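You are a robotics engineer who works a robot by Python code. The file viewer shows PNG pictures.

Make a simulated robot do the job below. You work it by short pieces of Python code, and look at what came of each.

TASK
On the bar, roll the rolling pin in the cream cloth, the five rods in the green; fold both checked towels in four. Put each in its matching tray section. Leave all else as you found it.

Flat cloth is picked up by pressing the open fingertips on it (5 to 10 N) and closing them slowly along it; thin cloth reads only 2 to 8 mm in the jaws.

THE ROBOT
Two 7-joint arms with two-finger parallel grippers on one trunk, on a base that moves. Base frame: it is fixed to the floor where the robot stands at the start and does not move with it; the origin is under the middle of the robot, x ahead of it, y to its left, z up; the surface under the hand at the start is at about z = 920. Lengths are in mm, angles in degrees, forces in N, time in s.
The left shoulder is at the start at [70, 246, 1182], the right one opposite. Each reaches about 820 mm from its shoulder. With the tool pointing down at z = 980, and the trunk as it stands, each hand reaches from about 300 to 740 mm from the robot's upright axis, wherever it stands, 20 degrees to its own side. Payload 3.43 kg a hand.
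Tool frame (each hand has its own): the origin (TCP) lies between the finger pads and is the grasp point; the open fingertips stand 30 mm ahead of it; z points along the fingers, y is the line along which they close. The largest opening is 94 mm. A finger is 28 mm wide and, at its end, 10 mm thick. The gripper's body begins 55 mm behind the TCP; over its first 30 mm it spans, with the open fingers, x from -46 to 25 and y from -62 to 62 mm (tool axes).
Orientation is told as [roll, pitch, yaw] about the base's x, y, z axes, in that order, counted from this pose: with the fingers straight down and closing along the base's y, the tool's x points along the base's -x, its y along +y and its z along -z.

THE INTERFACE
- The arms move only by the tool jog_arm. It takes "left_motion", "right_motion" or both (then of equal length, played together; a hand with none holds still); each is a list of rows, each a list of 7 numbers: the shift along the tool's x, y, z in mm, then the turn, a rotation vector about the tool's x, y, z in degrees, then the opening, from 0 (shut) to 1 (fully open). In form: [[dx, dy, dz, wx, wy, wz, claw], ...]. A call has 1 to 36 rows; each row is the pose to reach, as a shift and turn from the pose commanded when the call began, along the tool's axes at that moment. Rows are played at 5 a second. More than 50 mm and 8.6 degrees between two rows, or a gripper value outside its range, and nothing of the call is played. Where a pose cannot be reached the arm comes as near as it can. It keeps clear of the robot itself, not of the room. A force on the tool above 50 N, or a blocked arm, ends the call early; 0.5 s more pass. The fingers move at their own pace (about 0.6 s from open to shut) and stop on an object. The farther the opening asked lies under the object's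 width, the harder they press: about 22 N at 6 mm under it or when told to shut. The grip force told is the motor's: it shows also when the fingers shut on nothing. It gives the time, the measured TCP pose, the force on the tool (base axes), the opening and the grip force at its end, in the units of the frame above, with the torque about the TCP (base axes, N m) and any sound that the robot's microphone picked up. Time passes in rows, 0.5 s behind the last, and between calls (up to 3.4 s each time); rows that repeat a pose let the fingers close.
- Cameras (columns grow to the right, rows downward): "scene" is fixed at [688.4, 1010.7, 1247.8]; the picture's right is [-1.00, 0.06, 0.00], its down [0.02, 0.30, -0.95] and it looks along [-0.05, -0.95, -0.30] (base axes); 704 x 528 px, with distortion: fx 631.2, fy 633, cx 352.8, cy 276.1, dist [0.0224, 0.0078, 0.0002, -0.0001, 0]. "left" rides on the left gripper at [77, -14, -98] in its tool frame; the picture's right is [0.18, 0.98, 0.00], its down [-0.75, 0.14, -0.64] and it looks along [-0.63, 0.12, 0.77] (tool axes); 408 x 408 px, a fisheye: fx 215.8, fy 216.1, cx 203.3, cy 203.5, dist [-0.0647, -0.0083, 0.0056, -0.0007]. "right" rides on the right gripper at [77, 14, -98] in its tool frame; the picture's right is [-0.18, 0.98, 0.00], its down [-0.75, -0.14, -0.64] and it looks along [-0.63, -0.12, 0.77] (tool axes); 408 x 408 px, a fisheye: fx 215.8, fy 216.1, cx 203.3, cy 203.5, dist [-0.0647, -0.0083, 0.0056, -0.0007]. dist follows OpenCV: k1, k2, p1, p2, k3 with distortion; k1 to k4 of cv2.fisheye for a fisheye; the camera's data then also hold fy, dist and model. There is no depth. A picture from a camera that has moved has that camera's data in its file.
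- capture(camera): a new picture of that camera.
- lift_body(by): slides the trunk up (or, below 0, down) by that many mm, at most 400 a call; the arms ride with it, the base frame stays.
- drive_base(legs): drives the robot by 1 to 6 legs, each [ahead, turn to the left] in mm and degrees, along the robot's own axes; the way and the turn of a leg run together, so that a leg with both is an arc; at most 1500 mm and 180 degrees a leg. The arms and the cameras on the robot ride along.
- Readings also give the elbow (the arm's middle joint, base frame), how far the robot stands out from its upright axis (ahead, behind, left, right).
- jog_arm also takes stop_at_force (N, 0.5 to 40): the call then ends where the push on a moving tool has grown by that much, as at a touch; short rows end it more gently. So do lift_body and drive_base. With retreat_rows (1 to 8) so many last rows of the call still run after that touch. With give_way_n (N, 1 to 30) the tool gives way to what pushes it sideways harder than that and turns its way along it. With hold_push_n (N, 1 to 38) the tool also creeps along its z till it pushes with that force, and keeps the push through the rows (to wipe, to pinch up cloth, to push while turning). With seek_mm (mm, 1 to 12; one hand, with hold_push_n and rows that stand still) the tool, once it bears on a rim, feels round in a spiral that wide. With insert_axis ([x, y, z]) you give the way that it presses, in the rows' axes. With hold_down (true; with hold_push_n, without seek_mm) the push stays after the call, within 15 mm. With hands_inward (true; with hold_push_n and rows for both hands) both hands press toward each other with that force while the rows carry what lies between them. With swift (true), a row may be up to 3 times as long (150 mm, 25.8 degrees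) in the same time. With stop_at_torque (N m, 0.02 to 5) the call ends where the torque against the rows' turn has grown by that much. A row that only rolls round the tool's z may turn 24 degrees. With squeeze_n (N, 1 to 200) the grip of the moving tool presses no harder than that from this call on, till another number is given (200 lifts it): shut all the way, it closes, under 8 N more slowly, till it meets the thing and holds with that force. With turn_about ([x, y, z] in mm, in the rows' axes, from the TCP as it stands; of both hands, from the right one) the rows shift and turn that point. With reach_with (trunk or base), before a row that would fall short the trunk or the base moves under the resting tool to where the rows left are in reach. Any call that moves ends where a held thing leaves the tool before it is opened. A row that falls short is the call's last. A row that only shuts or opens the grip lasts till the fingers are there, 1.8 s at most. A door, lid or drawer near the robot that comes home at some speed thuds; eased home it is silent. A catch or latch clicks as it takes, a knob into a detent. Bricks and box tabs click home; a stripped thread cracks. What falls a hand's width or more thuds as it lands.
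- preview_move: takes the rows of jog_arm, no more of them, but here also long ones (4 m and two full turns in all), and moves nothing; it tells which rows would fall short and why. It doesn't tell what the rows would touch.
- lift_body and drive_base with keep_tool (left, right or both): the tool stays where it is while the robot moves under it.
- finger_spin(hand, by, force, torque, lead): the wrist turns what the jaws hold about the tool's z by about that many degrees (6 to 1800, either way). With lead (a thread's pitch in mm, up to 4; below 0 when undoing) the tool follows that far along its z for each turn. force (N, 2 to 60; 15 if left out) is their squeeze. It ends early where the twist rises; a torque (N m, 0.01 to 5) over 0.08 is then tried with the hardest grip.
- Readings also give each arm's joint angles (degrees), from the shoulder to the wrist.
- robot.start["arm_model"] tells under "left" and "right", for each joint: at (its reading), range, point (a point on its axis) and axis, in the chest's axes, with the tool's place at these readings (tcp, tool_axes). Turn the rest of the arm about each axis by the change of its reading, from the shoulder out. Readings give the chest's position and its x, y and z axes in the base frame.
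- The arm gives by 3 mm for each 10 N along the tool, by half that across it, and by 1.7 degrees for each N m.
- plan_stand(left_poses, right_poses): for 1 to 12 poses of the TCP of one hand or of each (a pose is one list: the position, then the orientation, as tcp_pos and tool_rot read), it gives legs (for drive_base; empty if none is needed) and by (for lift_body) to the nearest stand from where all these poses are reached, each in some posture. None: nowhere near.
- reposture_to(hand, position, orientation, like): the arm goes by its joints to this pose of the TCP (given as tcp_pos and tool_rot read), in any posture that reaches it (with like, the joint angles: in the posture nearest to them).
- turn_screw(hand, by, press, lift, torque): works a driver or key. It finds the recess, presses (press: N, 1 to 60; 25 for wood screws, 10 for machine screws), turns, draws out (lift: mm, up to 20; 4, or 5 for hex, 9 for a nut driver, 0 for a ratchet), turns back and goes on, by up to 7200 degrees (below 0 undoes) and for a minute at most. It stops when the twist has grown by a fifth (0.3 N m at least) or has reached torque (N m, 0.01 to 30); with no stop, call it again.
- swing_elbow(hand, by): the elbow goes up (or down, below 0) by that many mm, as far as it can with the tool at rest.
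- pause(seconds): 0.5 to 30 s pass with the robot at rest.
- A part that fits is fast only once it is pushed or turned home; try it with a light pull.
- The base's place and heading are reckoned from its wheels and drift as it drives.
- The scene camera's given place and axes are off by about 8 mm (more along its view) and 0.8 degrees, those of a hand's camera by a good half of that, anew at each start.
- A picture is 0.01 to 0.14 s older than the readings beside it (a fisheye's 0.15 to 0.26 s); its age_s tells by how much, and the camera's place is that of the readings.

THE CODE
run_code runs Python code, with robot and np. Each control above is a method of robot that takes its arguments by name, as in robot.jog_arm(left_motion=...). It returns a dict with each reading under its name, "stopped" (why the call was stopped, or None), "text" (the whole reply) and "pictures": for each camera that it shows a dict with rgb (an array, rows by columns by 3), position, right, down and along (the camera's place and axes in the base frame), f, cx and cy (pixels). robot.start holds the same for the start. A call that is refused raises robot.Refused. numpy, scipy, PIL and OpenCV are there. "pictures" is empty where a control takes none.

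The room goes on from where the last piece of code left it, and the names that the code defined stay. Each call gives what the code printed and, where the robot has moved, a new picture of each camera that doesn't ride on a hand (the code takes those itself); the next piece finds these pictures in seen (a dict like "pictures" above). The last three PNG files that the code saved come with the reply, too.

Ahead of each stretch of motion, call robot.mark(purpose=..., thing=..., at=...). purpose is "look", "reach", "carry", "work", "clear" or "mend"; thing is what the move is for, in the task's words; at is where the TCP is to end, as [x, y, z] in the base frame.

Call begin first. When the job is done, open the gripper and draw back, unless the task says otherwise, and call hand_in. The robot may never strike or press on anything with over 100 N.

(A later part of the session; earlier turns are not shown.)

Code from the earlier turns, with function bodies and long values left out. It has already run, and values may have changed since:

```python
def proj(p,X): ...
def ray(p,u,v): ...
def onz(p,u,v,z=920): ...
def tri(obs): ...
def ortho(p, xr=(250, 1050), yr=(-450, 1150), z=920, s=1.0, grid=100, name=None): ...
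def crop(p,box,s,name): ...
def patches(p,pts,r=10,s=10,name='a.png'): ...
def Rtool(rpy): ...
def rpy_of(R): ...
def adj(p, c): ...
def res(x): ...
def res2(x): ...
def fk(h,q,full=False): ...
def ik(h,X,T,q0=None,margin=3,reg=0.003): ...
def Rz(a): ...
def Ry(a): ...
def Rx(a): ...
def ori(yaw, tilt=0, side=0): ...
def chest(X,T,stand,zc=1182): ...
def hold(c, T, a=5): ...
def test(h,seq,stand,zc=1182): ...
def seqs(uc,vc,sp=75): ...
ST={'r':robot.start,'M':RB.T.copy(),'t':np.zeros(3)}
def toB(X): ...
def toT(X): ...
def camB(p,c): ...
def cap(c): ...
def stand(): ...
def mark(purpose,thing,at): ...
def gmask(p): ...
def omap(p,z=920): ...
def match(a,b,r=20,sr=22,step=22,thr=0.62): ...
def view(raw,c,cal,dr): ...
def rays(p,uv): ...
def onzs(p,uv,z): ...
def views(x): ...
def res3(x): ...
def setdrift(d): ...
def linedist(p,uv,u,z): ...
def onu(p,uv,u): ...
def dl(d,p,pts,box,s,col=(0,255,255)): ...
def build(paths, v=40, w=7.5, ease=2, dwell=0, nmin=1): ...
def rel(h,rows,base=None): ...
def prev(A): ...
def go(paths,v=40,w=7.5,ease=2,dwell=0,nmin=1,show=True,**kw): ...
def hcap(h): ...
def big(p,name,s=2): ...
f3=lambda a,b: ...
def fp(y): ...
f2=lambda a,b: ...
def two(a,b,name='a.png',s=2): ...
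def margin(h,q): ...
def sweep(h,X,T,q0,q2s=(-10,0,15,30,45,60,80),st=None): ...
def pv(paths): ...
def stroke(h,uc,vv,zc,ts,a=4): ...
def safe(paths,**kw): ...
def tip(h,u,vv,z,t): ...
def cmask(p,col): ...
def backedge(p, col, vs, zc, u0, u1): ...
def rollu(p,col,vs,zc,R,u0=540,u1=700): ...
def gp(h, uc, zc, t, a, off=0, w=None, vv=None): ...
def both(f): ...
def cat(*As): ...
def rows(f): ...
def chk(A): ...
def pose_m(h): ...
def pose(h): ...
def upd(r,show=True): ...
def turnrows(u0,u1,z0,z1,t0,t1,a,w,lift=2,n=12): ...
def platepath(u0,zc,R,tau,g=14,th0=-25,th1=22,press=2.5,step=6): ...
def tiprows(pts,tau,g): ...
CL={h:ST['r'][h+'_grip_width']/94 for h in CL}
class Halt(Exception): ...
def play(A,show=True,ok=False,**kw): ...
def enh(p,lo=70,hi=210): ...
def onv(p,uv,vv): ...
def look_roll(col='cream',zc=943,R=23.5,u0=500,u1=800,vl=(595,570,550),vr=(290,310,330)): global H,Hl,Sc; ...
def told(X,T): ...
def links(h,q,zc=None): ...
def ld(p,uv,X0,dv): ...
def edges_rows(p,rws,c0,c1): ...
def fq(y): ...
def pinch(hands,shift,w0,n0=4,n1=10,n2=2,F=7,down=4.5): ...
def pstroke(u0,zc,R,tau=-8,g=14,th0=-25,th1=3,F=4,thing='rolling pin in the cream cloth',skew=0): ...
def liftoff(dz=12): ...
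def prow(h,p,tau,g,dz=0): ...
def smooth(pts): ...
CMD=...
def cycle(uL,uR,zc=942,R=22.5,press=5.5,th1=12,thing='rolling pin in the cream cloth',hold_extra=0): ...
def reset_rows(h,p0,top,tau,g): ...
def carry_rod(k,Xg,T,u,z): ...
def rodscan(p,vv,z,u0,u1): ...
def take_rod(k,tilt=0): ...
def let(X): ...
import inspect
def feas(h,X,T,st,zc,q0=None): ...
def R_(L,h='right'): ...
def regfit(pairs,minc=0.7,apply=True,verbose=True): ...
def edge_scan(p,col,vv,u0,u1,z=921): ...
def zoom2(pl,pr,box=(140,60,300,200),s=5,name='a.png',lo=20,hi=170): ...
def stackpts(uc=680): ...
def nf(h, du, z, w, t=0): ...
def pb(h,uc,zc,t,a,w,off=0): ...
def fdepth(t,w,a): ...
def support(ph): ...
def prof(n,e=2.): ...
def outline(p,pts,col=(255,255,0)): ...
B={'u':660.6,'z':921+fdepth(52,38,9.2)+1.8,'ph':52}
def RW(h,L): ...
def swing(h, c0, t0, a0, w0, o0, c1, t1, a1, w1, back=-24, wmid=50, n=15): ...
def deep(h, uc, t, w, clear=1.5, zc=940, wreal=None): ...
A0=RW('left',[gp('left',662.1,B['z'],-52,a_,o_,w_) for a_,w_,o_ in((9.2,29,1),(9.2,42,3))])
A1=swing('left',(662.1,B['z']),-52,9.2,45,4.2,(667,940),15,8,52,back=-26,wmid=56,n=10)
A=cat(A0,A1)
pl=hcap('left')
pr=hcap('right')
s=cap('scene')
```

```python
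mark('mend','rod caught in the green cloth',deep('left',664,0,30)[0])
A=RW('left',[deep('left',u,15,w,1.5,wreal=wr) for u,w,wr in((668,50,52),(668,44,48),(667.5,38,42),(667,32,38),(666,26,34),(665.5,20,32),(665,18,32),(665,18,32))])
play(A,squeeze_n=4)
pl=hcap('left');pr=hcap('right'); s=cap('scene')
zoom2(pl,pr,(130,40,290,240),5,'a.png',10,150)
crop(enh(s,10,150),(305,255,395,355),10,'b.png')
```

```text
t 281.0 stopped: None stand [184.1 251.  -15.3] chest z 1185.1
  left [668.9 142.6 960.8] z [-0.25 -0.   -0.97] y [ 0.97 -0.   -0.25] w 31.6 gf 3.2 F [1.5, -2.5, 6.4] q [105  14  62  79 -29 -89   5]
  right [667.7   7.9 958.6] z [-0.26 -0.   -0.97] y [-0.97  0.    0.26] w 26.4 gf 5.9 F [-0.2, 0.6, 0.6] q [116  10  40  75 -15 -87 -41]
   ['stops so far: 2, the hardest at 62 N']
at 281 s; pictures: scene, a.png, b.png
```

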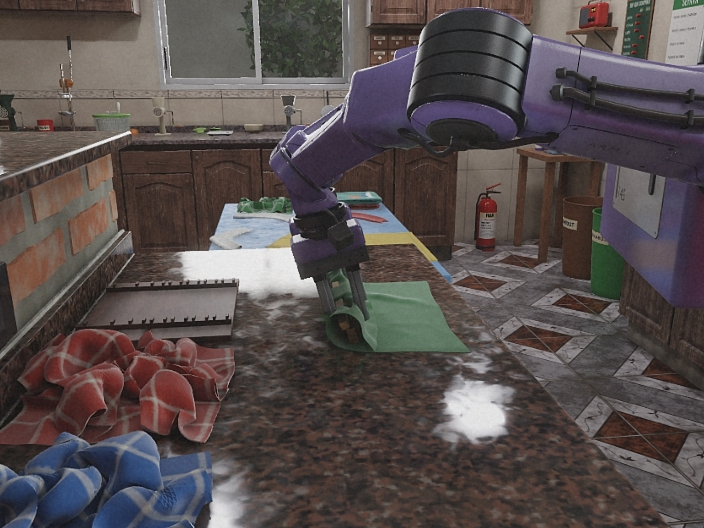

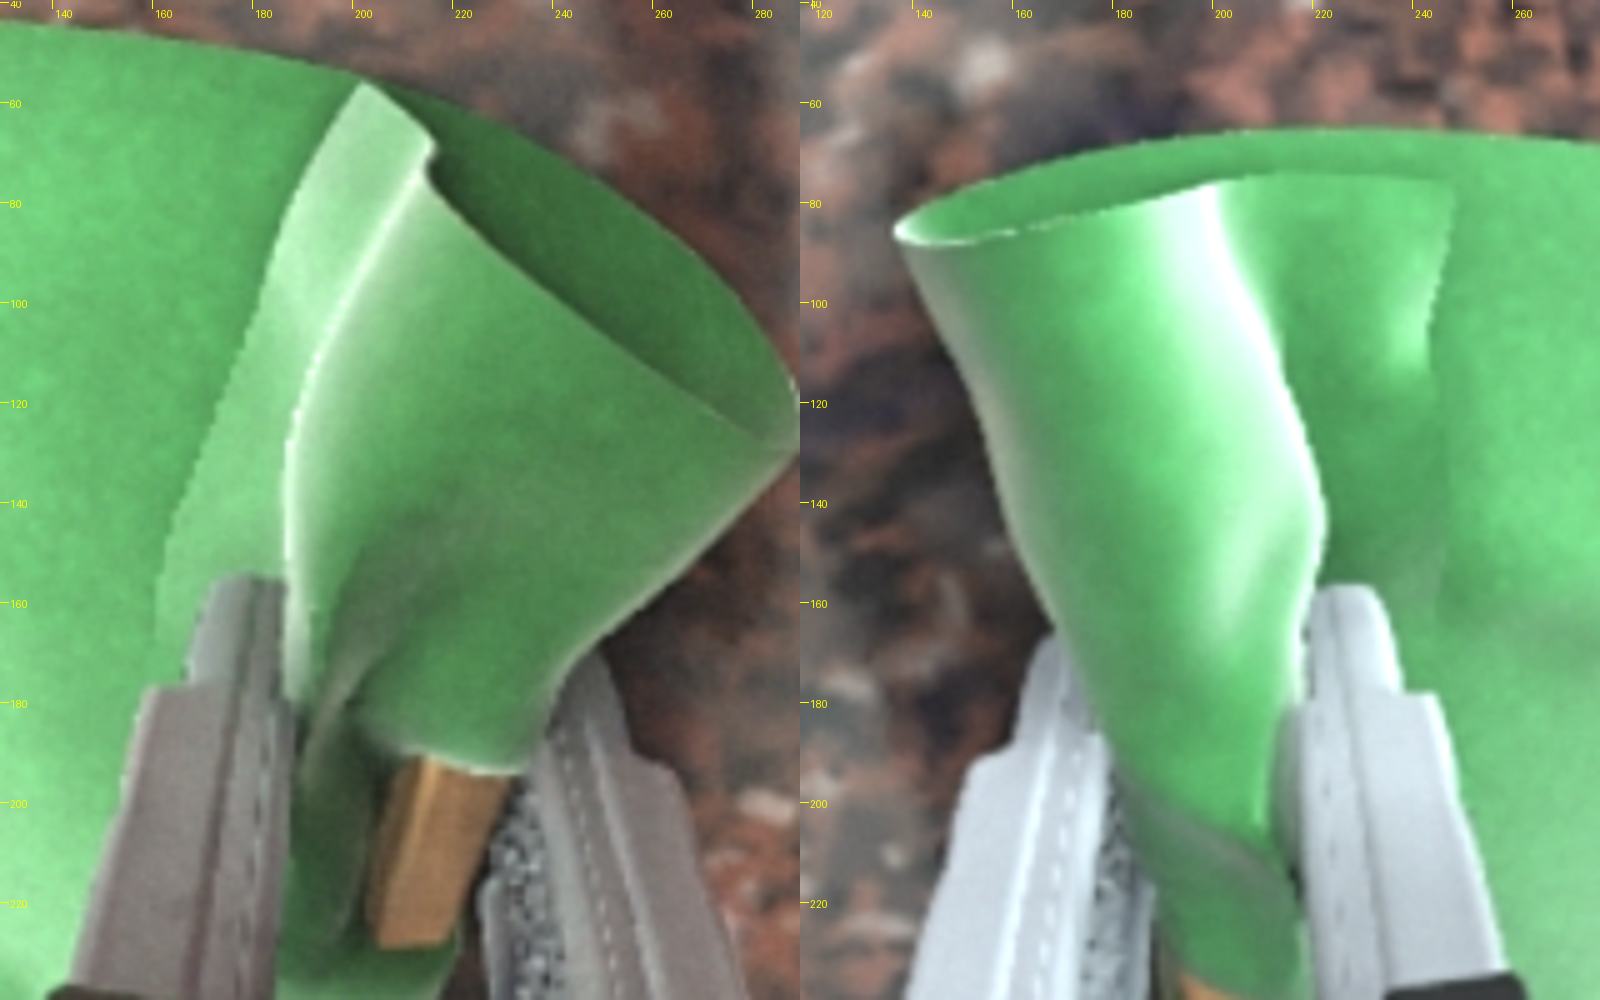

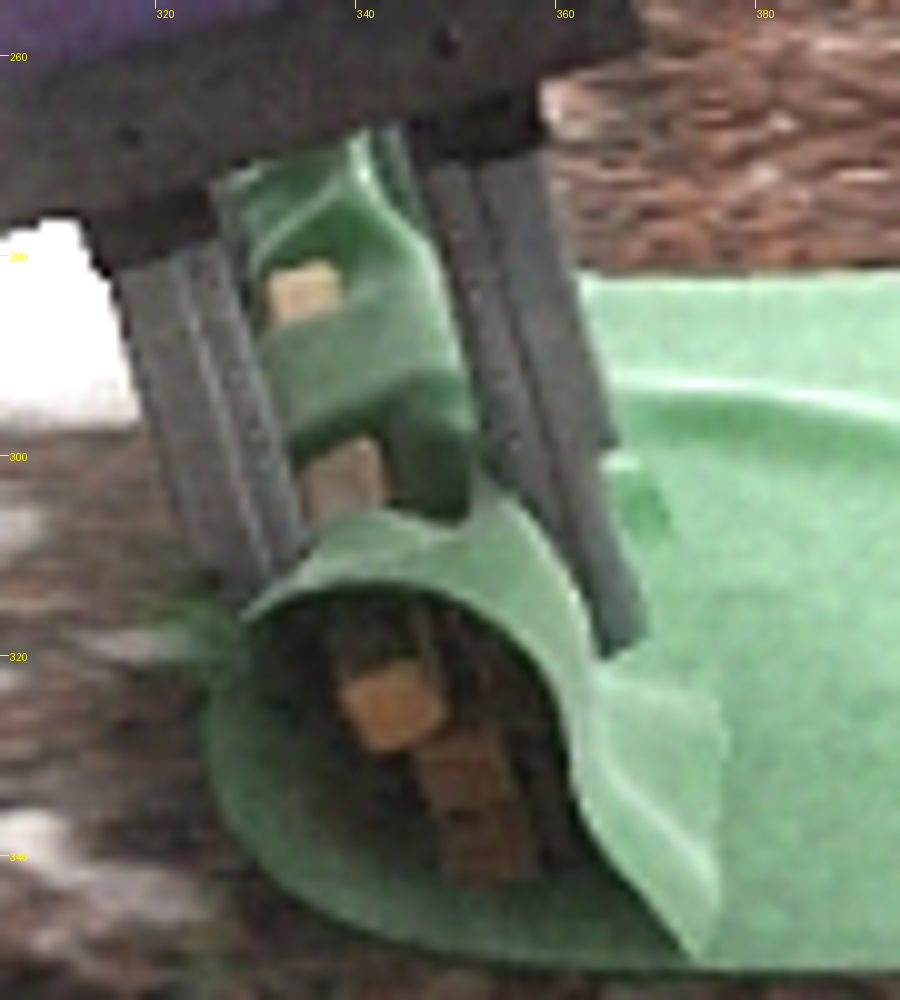

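```python
def grip_state(h):
    # centre, tilt and depth of the commanded grip, for a centre 'a' behind the fingertips
    X,T=pose_m(h); t=np.degrees(np.arctan2(-T[0,2],-T[2,2])); return X,T,t
def stroke(hands,c0,t0,a,t1,du,w,claw=18,n=12,zmin=940,clear=1.8):
    A={}
    for h in hands:
        L=[]
        for k in prof(n):
            t=t0+(t1-t0)*k
            z=max(zmin[h] if isinstance(zmin,dict) else zmin,921+clear+fdepth(t,w,a))
            L.append(gp(h,c0[h]+du*k,z,t,a,0,claw))
        A.update(RW(h,L))
    return A
a2=(940-921-1.5-26*np.sin(np.radians(15)))/np.cos(np.radians(15)); print(a2)
mark('work','roll the rods in the green cloth',gp('left',646,950,-55,a2)[0])
CMD['left']=CMD['right']=None
A=stroke(('left','right'),{'left':664.3,'right':663.3},15,a2,-55,-19,30,zmin=941.5)
if chk(A): play(A,squeeze_n=4)
def look(): 
    global pl,pr,s
    pl=hcap('left');pr=hcap('right'); s=cap('scene')
    zoom2(pl,pr,(130,40,290,240),4,'a.png',10,150)
    crop(enh(s,10,150),(315,255,415,360),9,'b.png')
look()
```

```text
11.150654153967263
t 284.0 stopped: None stand [184.1 251.  -15.3] chest z 1185.2
  left [630.7 143.1 958.3] z [ 0.82 -0.   -0.58] y [0.58 0.   0.82] w 26.6 gf 3.1 F [-4.7, 2.2, -1.2] q [130 -14  45 116 -90 -82  82]
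  right [629.8   9.7 960. ] z [ 0.82 -0.01 -0.58] y [-0.58 -0.   -0.82] w 26.4 gf 4.3 F [0.0, -2.1, -0.1] q [ 126   31   31  132 -149  -61   52]
   ['stops so far: 2, the hardest at 62 N']
at 284 s; pictures: scene, a.png, b.png
```

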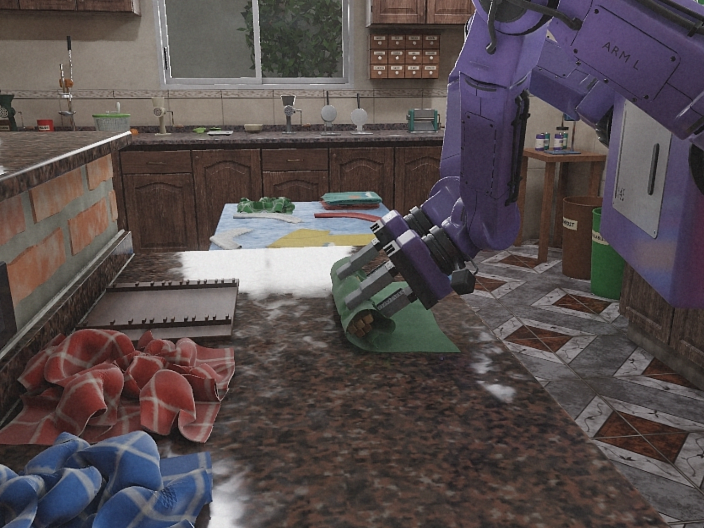

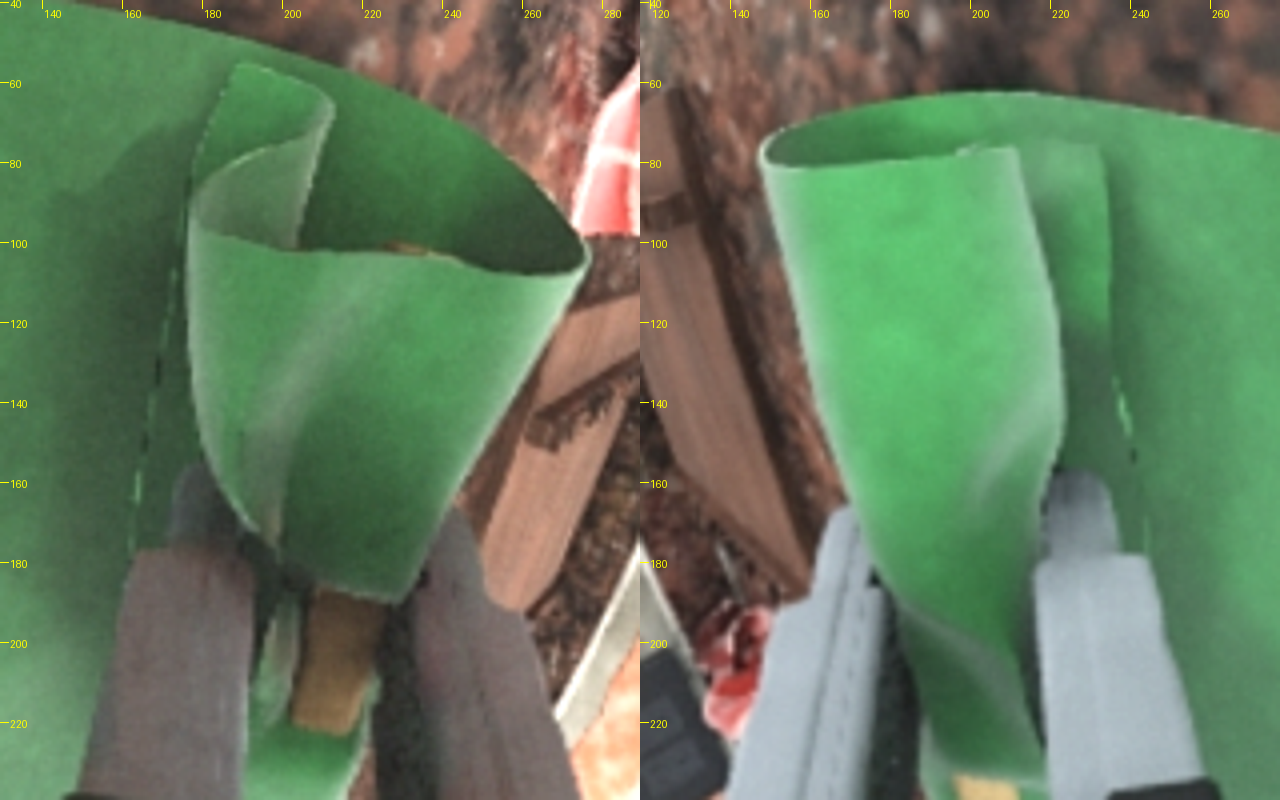

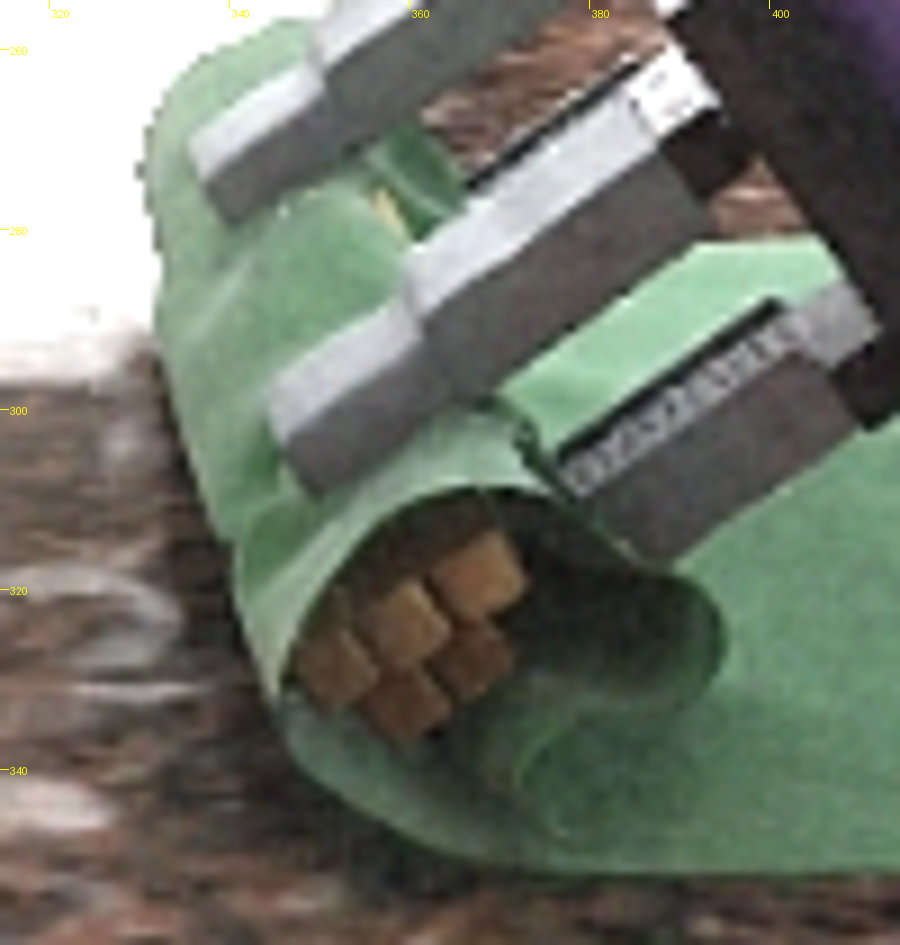

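```python
for n_,px in(('A',(351.5,328)),('B',(359.5,323.5)),('C',(367.5,318.5)),('D',(359,332.5)),('E',(366,327))): print(n_,np.round(onv(s,px,197),1))
# fingertip corners of the left hand as a check of the scene camera
X,T=pose_m('left'); w=ST['r']['left_grip_width']; e=T[:,1]
for nm,P_ in(('upper inner',X+30*T[:,2]+e*w/2),('upper outer',X+30*T[:,2]+e*(w/2+10))): print(nm,np.round(P_,1),np.round(proj(s,P_+np.array([0,14,0])),1))
print(np.round(onv(s,(349.5,309.5),157),1),np.round(onv(s,(344.5,302),157),1))
```

```text
A [666.2 197.  942.8]
B [655.7 197.  948.5]
C [645.2 197.  954.9]
D [656.3 197.  936. ]
E [647.1 197.  943.2]
upper inner [662.9 143.1 951.9] [350.1 310.8]
upper outer [668.7 143.2 960. ] [345.8 305.3]
[663.7 157.  953.7] [670.4 157.  964.8]
at 284 s; pictures: none, as the robot has not moved
```

```python
def regrip(h,c1,t1,wopen,wexp,sq=4,back=-27,clear=1.5,n=11):
    X,T=pose_m(h); CMD[h]=None; w=ST['r'][h+'_grip_width']
    t0=np.degrees(np.arctan2(-T[0,2],-T[2,2])); tipc=X+30*T[:,2]
    e=Ry(t0)@np.array([1.,0,0]); zt=ori(90,t0)[:,2]
    a0=float((tipc-np.array([c1[0],tipc[1],c1[1]]))@zt); c0=tipc-a0*zt; c0=(c0[0],c0[2])
    A0=RW(h,[gp(h,c0[0],c0[1],t0,a0,o_,w_) for w_,o_ in((CL[h]*94,1),(w+8,3.2))])
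    tr=np.radians(t1); dep=lambda ww:(c1[1]-921-clear-(ww/2+10)*np.sin(tr))/np.cos(tr)
    A1=swing(h,c0,t0,a0,w+10,4.5,c1,t1,dep(wopen),wopen,back=back,wmid=max(wopen,54),n=n)
    ws=np.linspace(wopen,wexp-14,5)
    A2=RW(h,[gp(h,c1[0],c1[1],t1,dep(min(wopen,max(w_+8,wexp+2))),0,w_) for w_ in list(ws)+[ws[-1]]*2])
    A=cat(A0,A1,A2)
    mark('work','roll the rods in the green cloth',A[h][-1][0])
    if not chk(A): raise Halt('preview')
    play(A,squeeze_n=sq)
    return dep(wexp+2)
a3=regrip('right',(651.5,940.5),25,52,38)
look()
```

```text
t 294.4 stopped: None stand [184.1 251.  -15.3] chest z 1185.3
  left [630.4 142.9 958. ] z [ 0.82 -0.   -0.58] y [0.58 0.   0.82] w 26.8 gf 3.2 F [-5.6, 1.4, -1.8] q [130 -14  45 116 -90 -82  82]
  right [661.7   8.3 963.6] z [-0.42  0.   -0.91] y [-0.91 -0.    0.42] w 39.8 gf 2.4 F [1.5, 1.4, 3.3] q [ 114    5   37   66   -2 -101  -40]
   ['stops so far: 2, the hardest at 62 N']
at 294 s; pictures: scene, a.png, b.png
```

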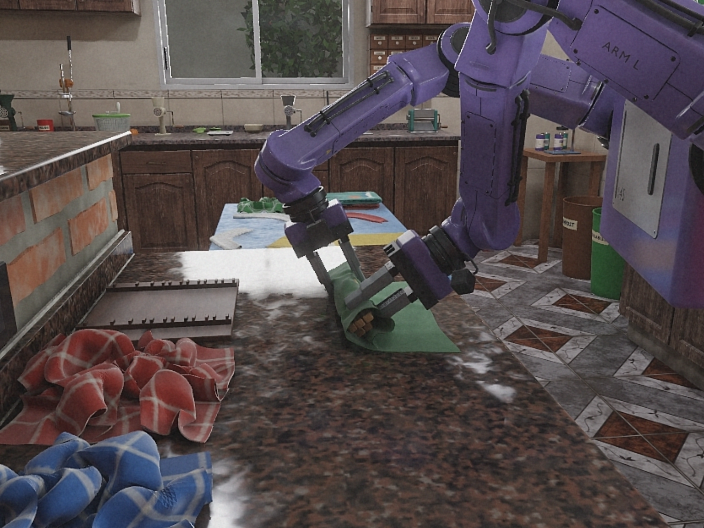

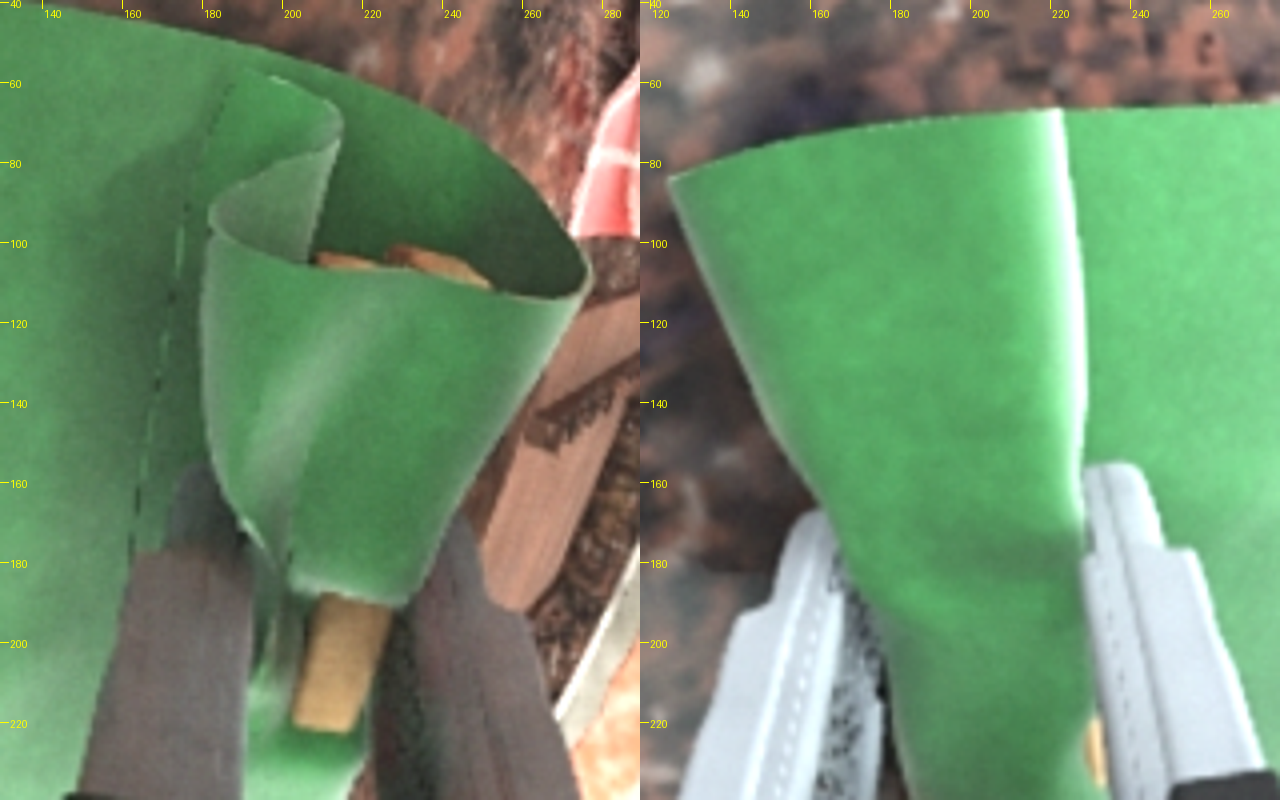

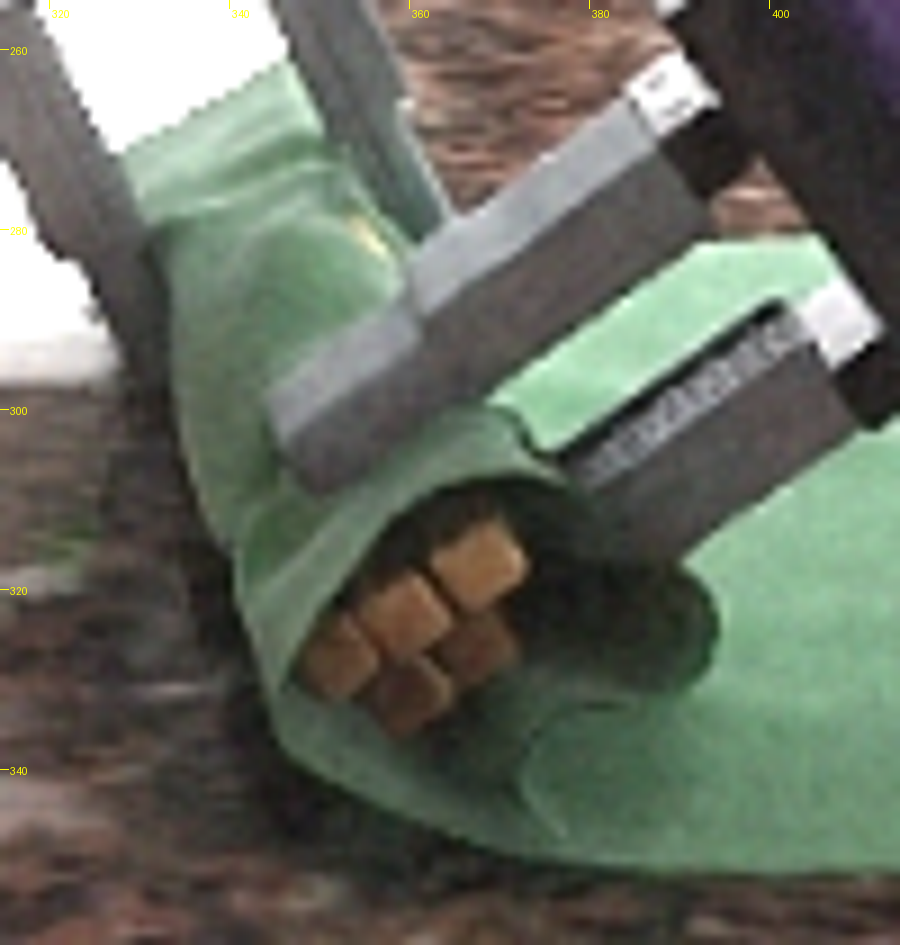

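```python
a3=regrip('left',(651.5,940.5),25,54,38); print(a3)
look()
```

```text
t 300.5 stopped: None stand [184.1 251.  -15.3] chest z 1184.4
  left [662.3 143.1 962.6] z [-0.42 -0.   -0.91] y [ 0.91  0.   -0.42] w 38.0 gf 4.5 F [1.1, -1.5, 0.5] q [101  13  65  72 -19 -99   5]
  right [661.7   8.4 962.3] z [-0.42  0.   -0.91] y [-0.91 -0.    0.42] w 38.2 gf 2.9 F [0.5, 1.2, 0.6] q [ 114    5   37   66   -2 -101  -40]
   ['stops so far: 2, the hardest at 62 N']
5.871572796674894
at 301 s; pictures: scene, a.png, b.png
```

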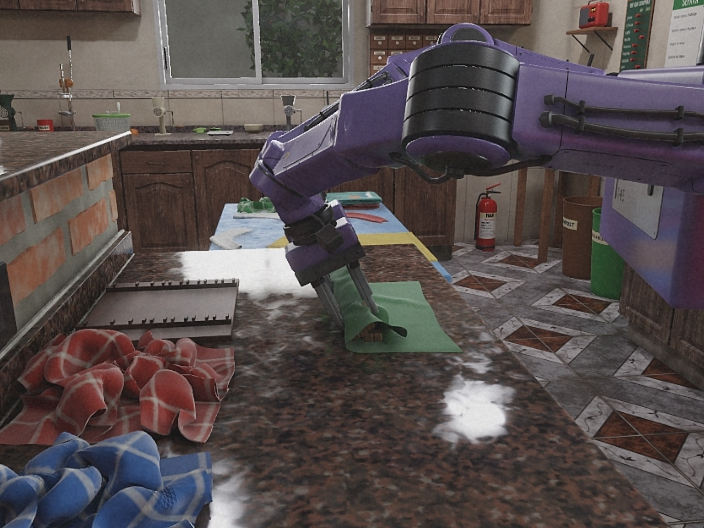

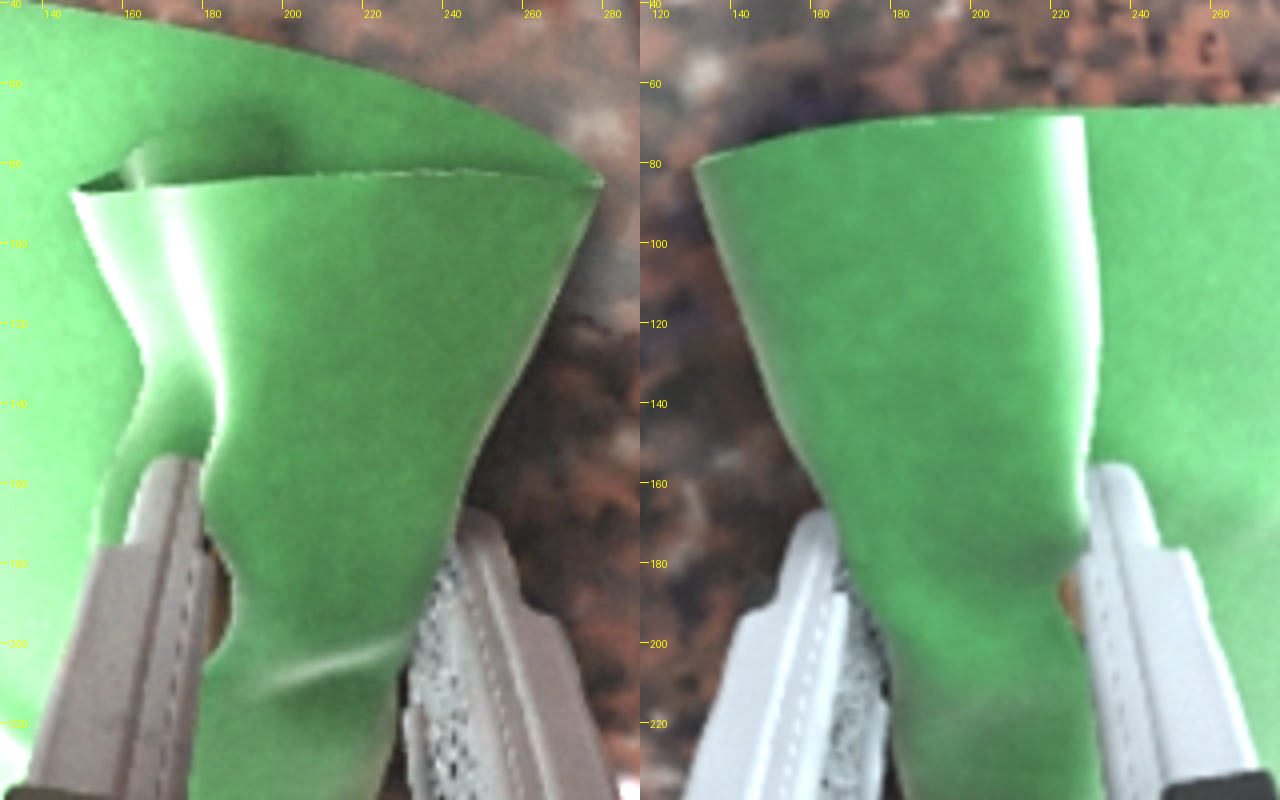

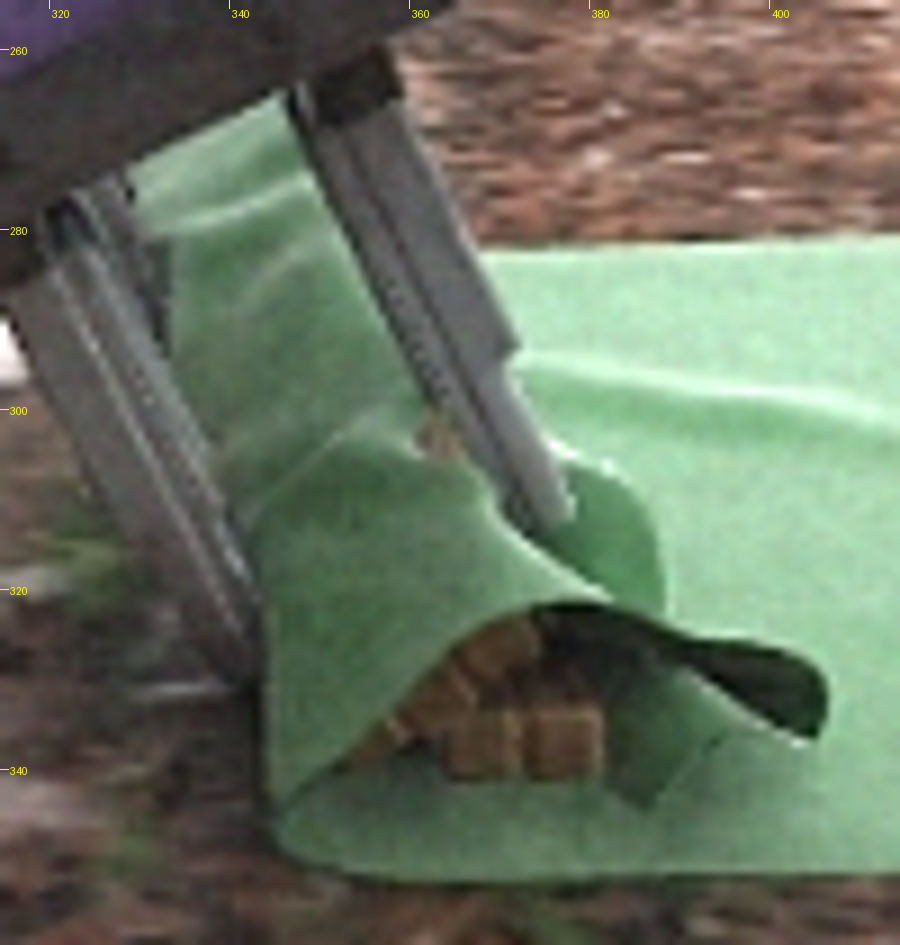

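```python
def stroke2(c0,t0,a,t1,du,w,zmid,claw=20,n=13,clear=1.6,front=0.7):
    def f(h):
        L=[]
        for k in prof(n):
            t=t0+(t1-t0)*k
            z=max(c0[1]+(zmid-c0[1])*min(1,k/0.25),921+clear+fdepth(t,w,a))
            L.append(gp(h,c0[0]+du*k**front,z,t,a,0,claw))
        return L
    return rows(f)
CMD['left']=CMD['right']=None
A=stroke2((651.5,940.5),25,a3,-53,-20,38,944.5,claw=24)
print(np.round([x[0] for x in A['left']],1)[[0,4,8,-1]])
print(pv({'right':[A['right'][-1][:2],gp('right',631.5,950,-53,-20)[:2],gp('right',631.5,948,-45,-27)[:2]]}))
mark('work','roll the rods in the green cloth',A['left'][-1][0])
if chk(A): play(A,squeeze_n=4)
look()
```

```text
[[658.3 143.  963.6]
 [639.6 143.  968.6]
 [623.6 143.  965.3]
 [612.2 143.  963.8]]
every row is in reach
t 304.6 stopped: stopped in row 8 (left hand): the held thing left the tool; the commanded pose is now the measured one stand [184.1 251.  -15.3] chest z 1185.1
  left [628.6 143.2 969.5] z [ 0.36  0.   -0.93] y [0.93 0.   0.36] w 22.8 gf 0.0 F [-3.3, 0.3, 2.4] q [122   9  55 109 -68 -71  40]
  right [628.    9.7 970. ] z [ 0.35 -0.   -0.94] y [-0.94 -0.01 -0.35] w 23.0 gf 0.5 F [-0.8, -1.6, 2.3] q [143  10  25 118 -62 -26 -26]
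   ['stops so far: 2, the hardest at 62 N']
Traceback (most recent call last):
  File "code117", line 15, in <module>
    if chk(A): play(A,squeeze_n=4)
               ~~~~^^^^^^^^^^^^^^^
  File "code40", line 9, in play
    raise Halt(r['stopped'] or 'fell short')
Halt: stopped in row 8 (left hand): the held thing left the tool; the commanded pose is now the measured one
at 305 s; pictures: scene
```

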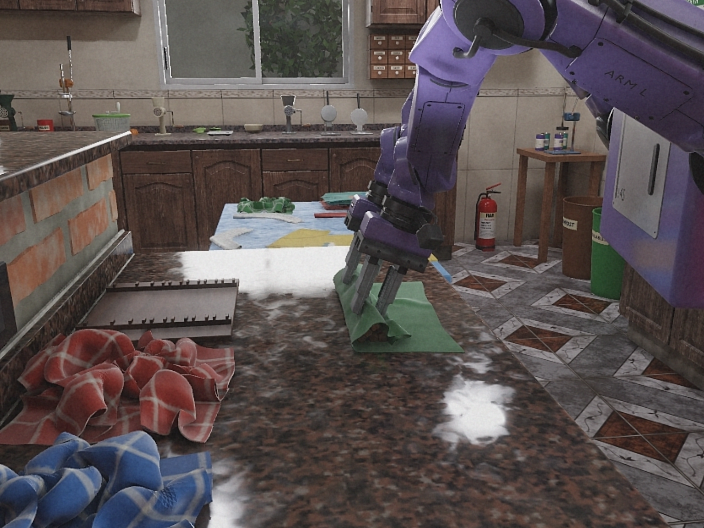

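```python
look(); two(pl,pr,'c.png') if 'name' in inspect.signature(two).parameters else None
```

```text
at 305 s; pictures: a.png, b.png, c.png
```

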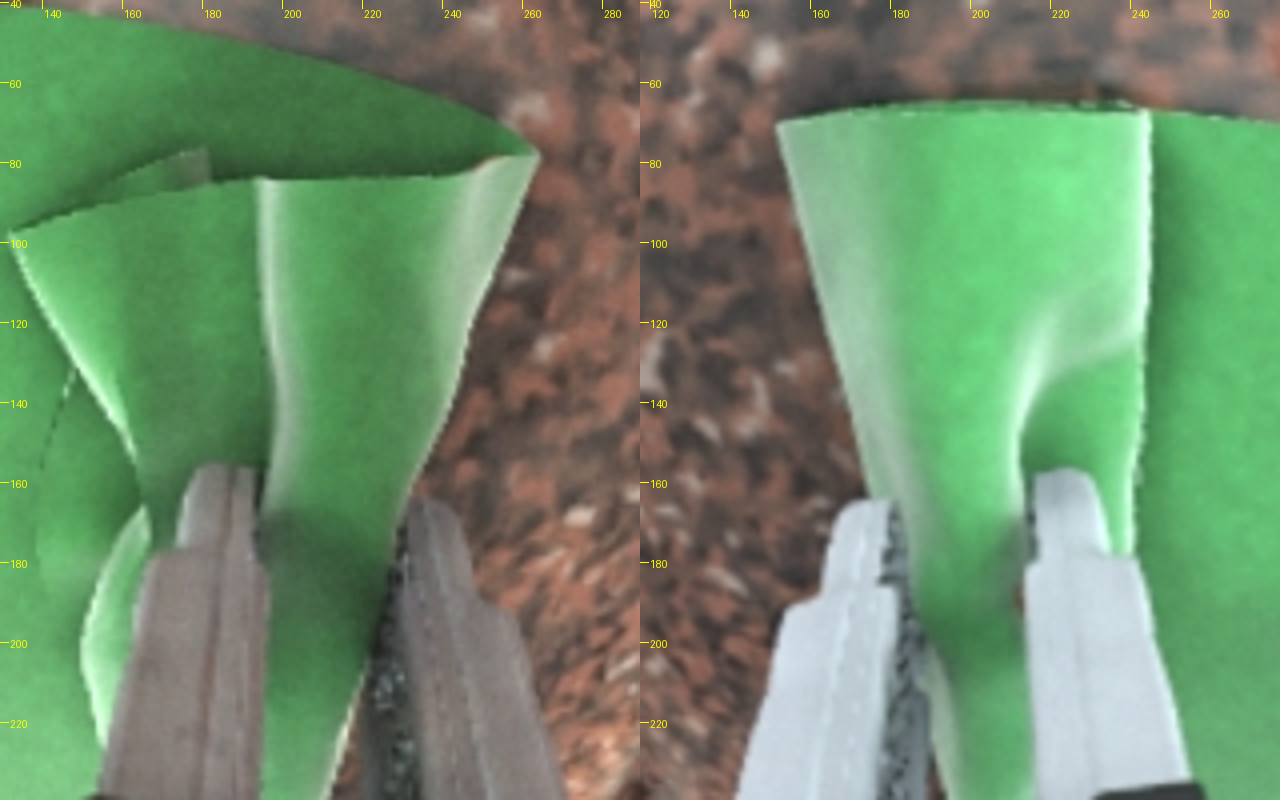

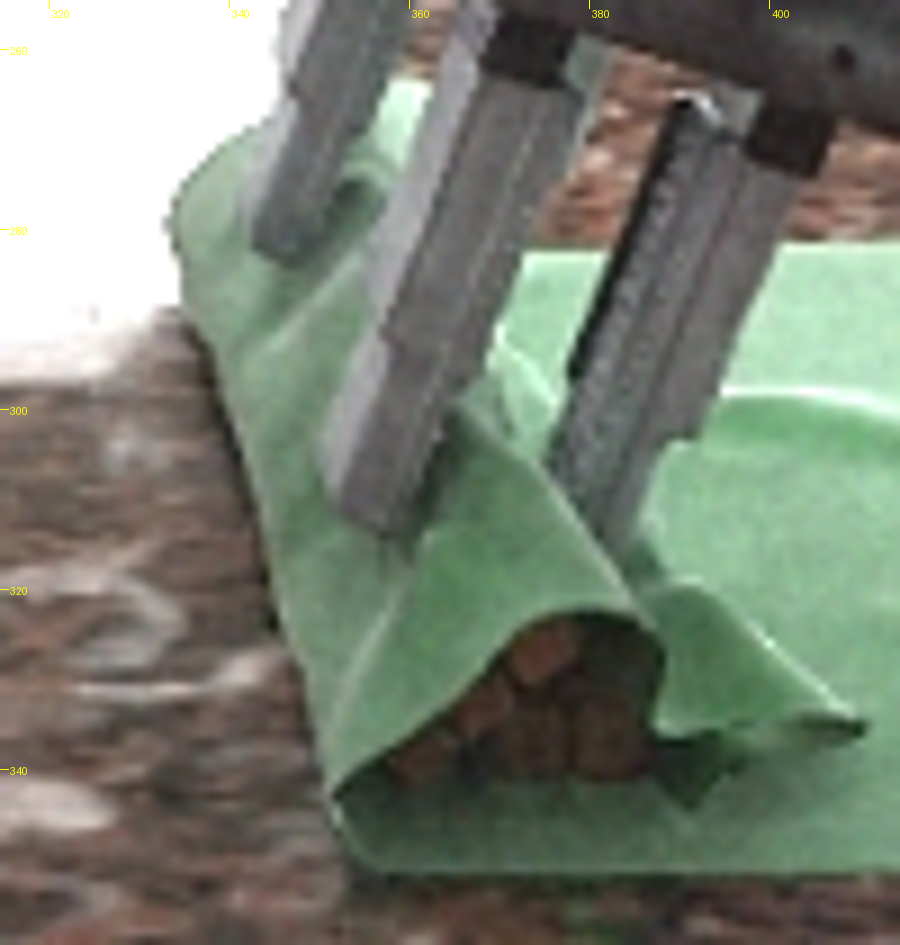

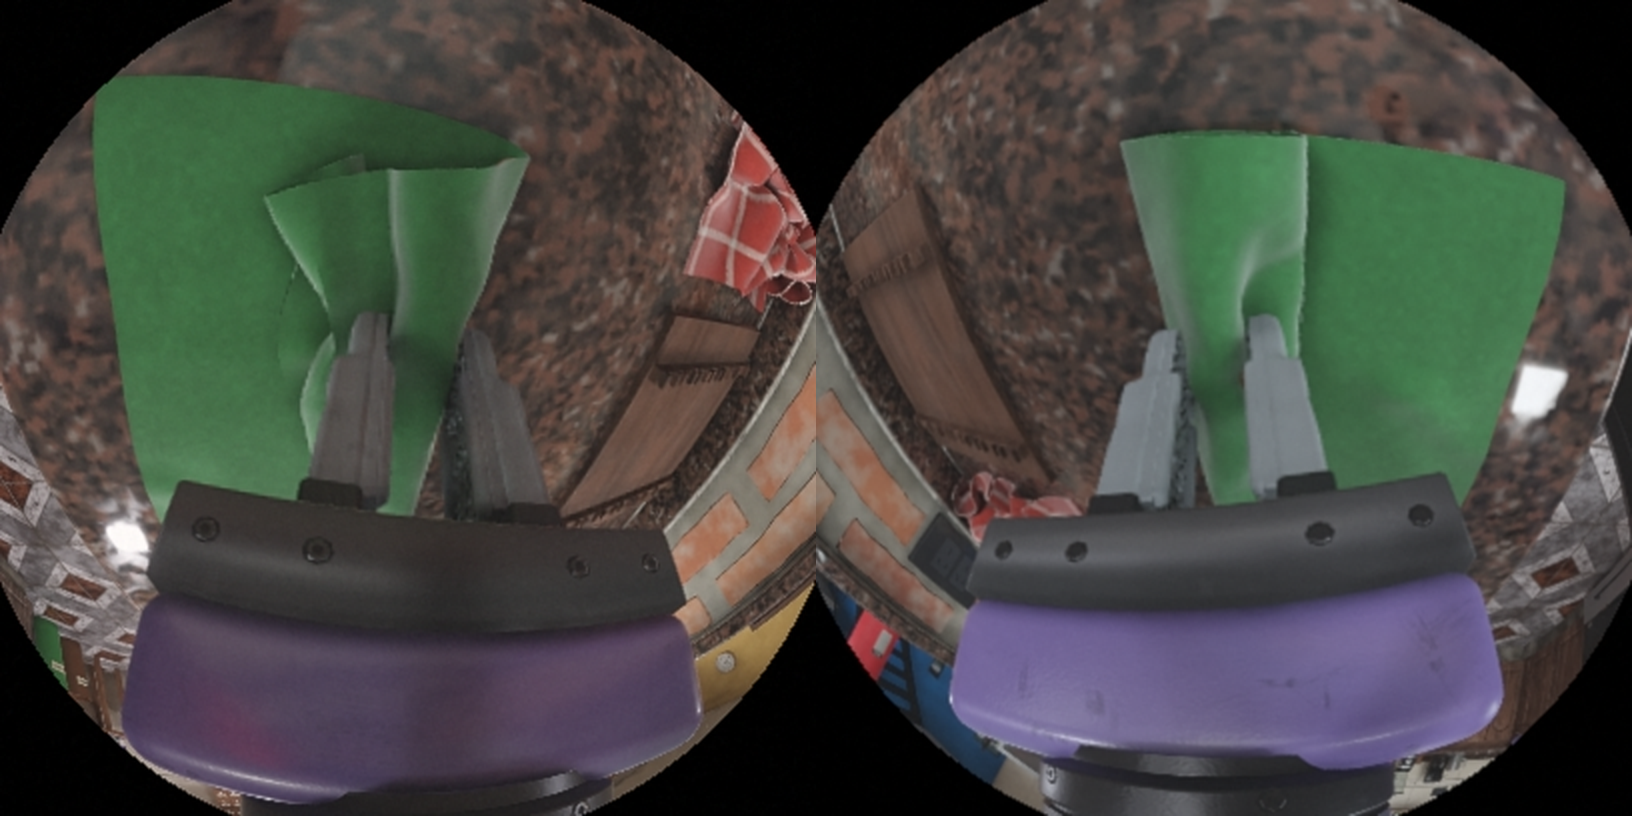

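```python
for n_,px in(('A',(361.5,338.5)),('B',(368,333)),('C',(375,326)),('D',(373.5,337)),('E',(383,337))): print(n_,np.round(onv(s,px,200),1))
for z in(927,933): print(z,'R far',np.round(onz(pr,168,140,z),1),np.round(onz(pr,174,160,z),1),'R near',np.round(onz(pr,243,130,z),1),np.round(onz(pr,241,170,z),1),'L far',np.round(onz(pl,247,120,z),1),np.round(onz(pl,234,158,z),1))
print('scene far edge',[np.round(onz(s,a,b,924),1) for a,b in((351,335),(344,316),(340,300),(335,289))])
print('near edge',np.round(onz(pl,47,60,921)),np.round(onz(pl,72,240,921)),np.round(onz(pr,373,92,921)),np.round(onz(pr,335,225,921)))
print('side edges',np.round(onz(pl,120,39,921)),np.round(onz(pl,230,60,921)),np.round(onz(pl,220,84,935)),np.round(onz(pr,300,73,921)),np.round(onz(pr,200,66,930)))
```

```text
A [653.4 200.  928.7]
B [644.9 200.  935.9]
C [635.7 200.  945.2]
D [637.6 200.  929.9]
E [624.9 200.  929.2]
927 R far [669.6 -13.7 927. ] [669.1   4.8 927. ] R near [609.9 -20.5 927. ] [614.2  11.7 927. ] L far [671.  182.5 927. ] [669.6 149.  927. ]
933 R far [665.5 -16.3 933. ] [665.    1.3 933. ] R near [608.6 -22.8 933. ] [612.6   7.9 933. ] L far [666.6 184.4 933. ] [665.3 152.5 933. ]
scene far edge [array([664. , 175.1, 924. ]), array([664.8, 102.5, 924. ]), array([662.7,  31.8, 924. ]), array([664.7, -23.5, 924. ])]
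near edge [530. 224. 921.] [529.  68. 921.] [517. -57. 921.] [529.  64. 921.]
side edges [576. 232. 921.] [648. 225. 921.] [638. 207. 935.] [570. -61. 921.] [631. -68. 930.]
at 305 s; pictures: none, as the robot has not moved
```

```python
mark('work','roll the rods in the green cloth',gp('left',640,932.7,1,9.5)[0])
CMD['left']=CMD['right']=None
A=rows(lambda h:[gp(h,639.5,z,t,9.5,0,w) for z,t,w in((953,-17,30),(955,-11,50),(954,-4,64),(947,0,66),(939,1,66),(933.5,1,66),(933,1,66))])
play(A,show=False,squeeze_n=6)
A=rows(lambda h:[gp(h,639.5,933,1,9.5,0,w) for w in(56,46,36,26,24,24)])
play(A,squeeze_n=6)
look()
```

```text
['stops so far: 2, the hardest at 62 N']
t 309.3 stopped: None stand [184.1 251.  -15.3] chest z 1185.1
  left [640.5 142.5 953.8] z [-0.02  0.01 -1.  ] y [ 1.   -0.   -0.02] w 42.6 gf 4.9 F [-1.4, -0.6, 1.0] q [111  14  60  95 -46 -77  17]
  right [640.4   8.9 953.4] z [-0.02 -0.01 -1.  ] y [-1.   -0.    0.02] w 42.6 gf 5.5 F [1.0, 0.2, 0.4] q [128  14  34  97 -31 -60 -41]
   ['stops so far: 2, the hardest at 62 N']
at 309 s; pictures: scene, a.png, b.png
```

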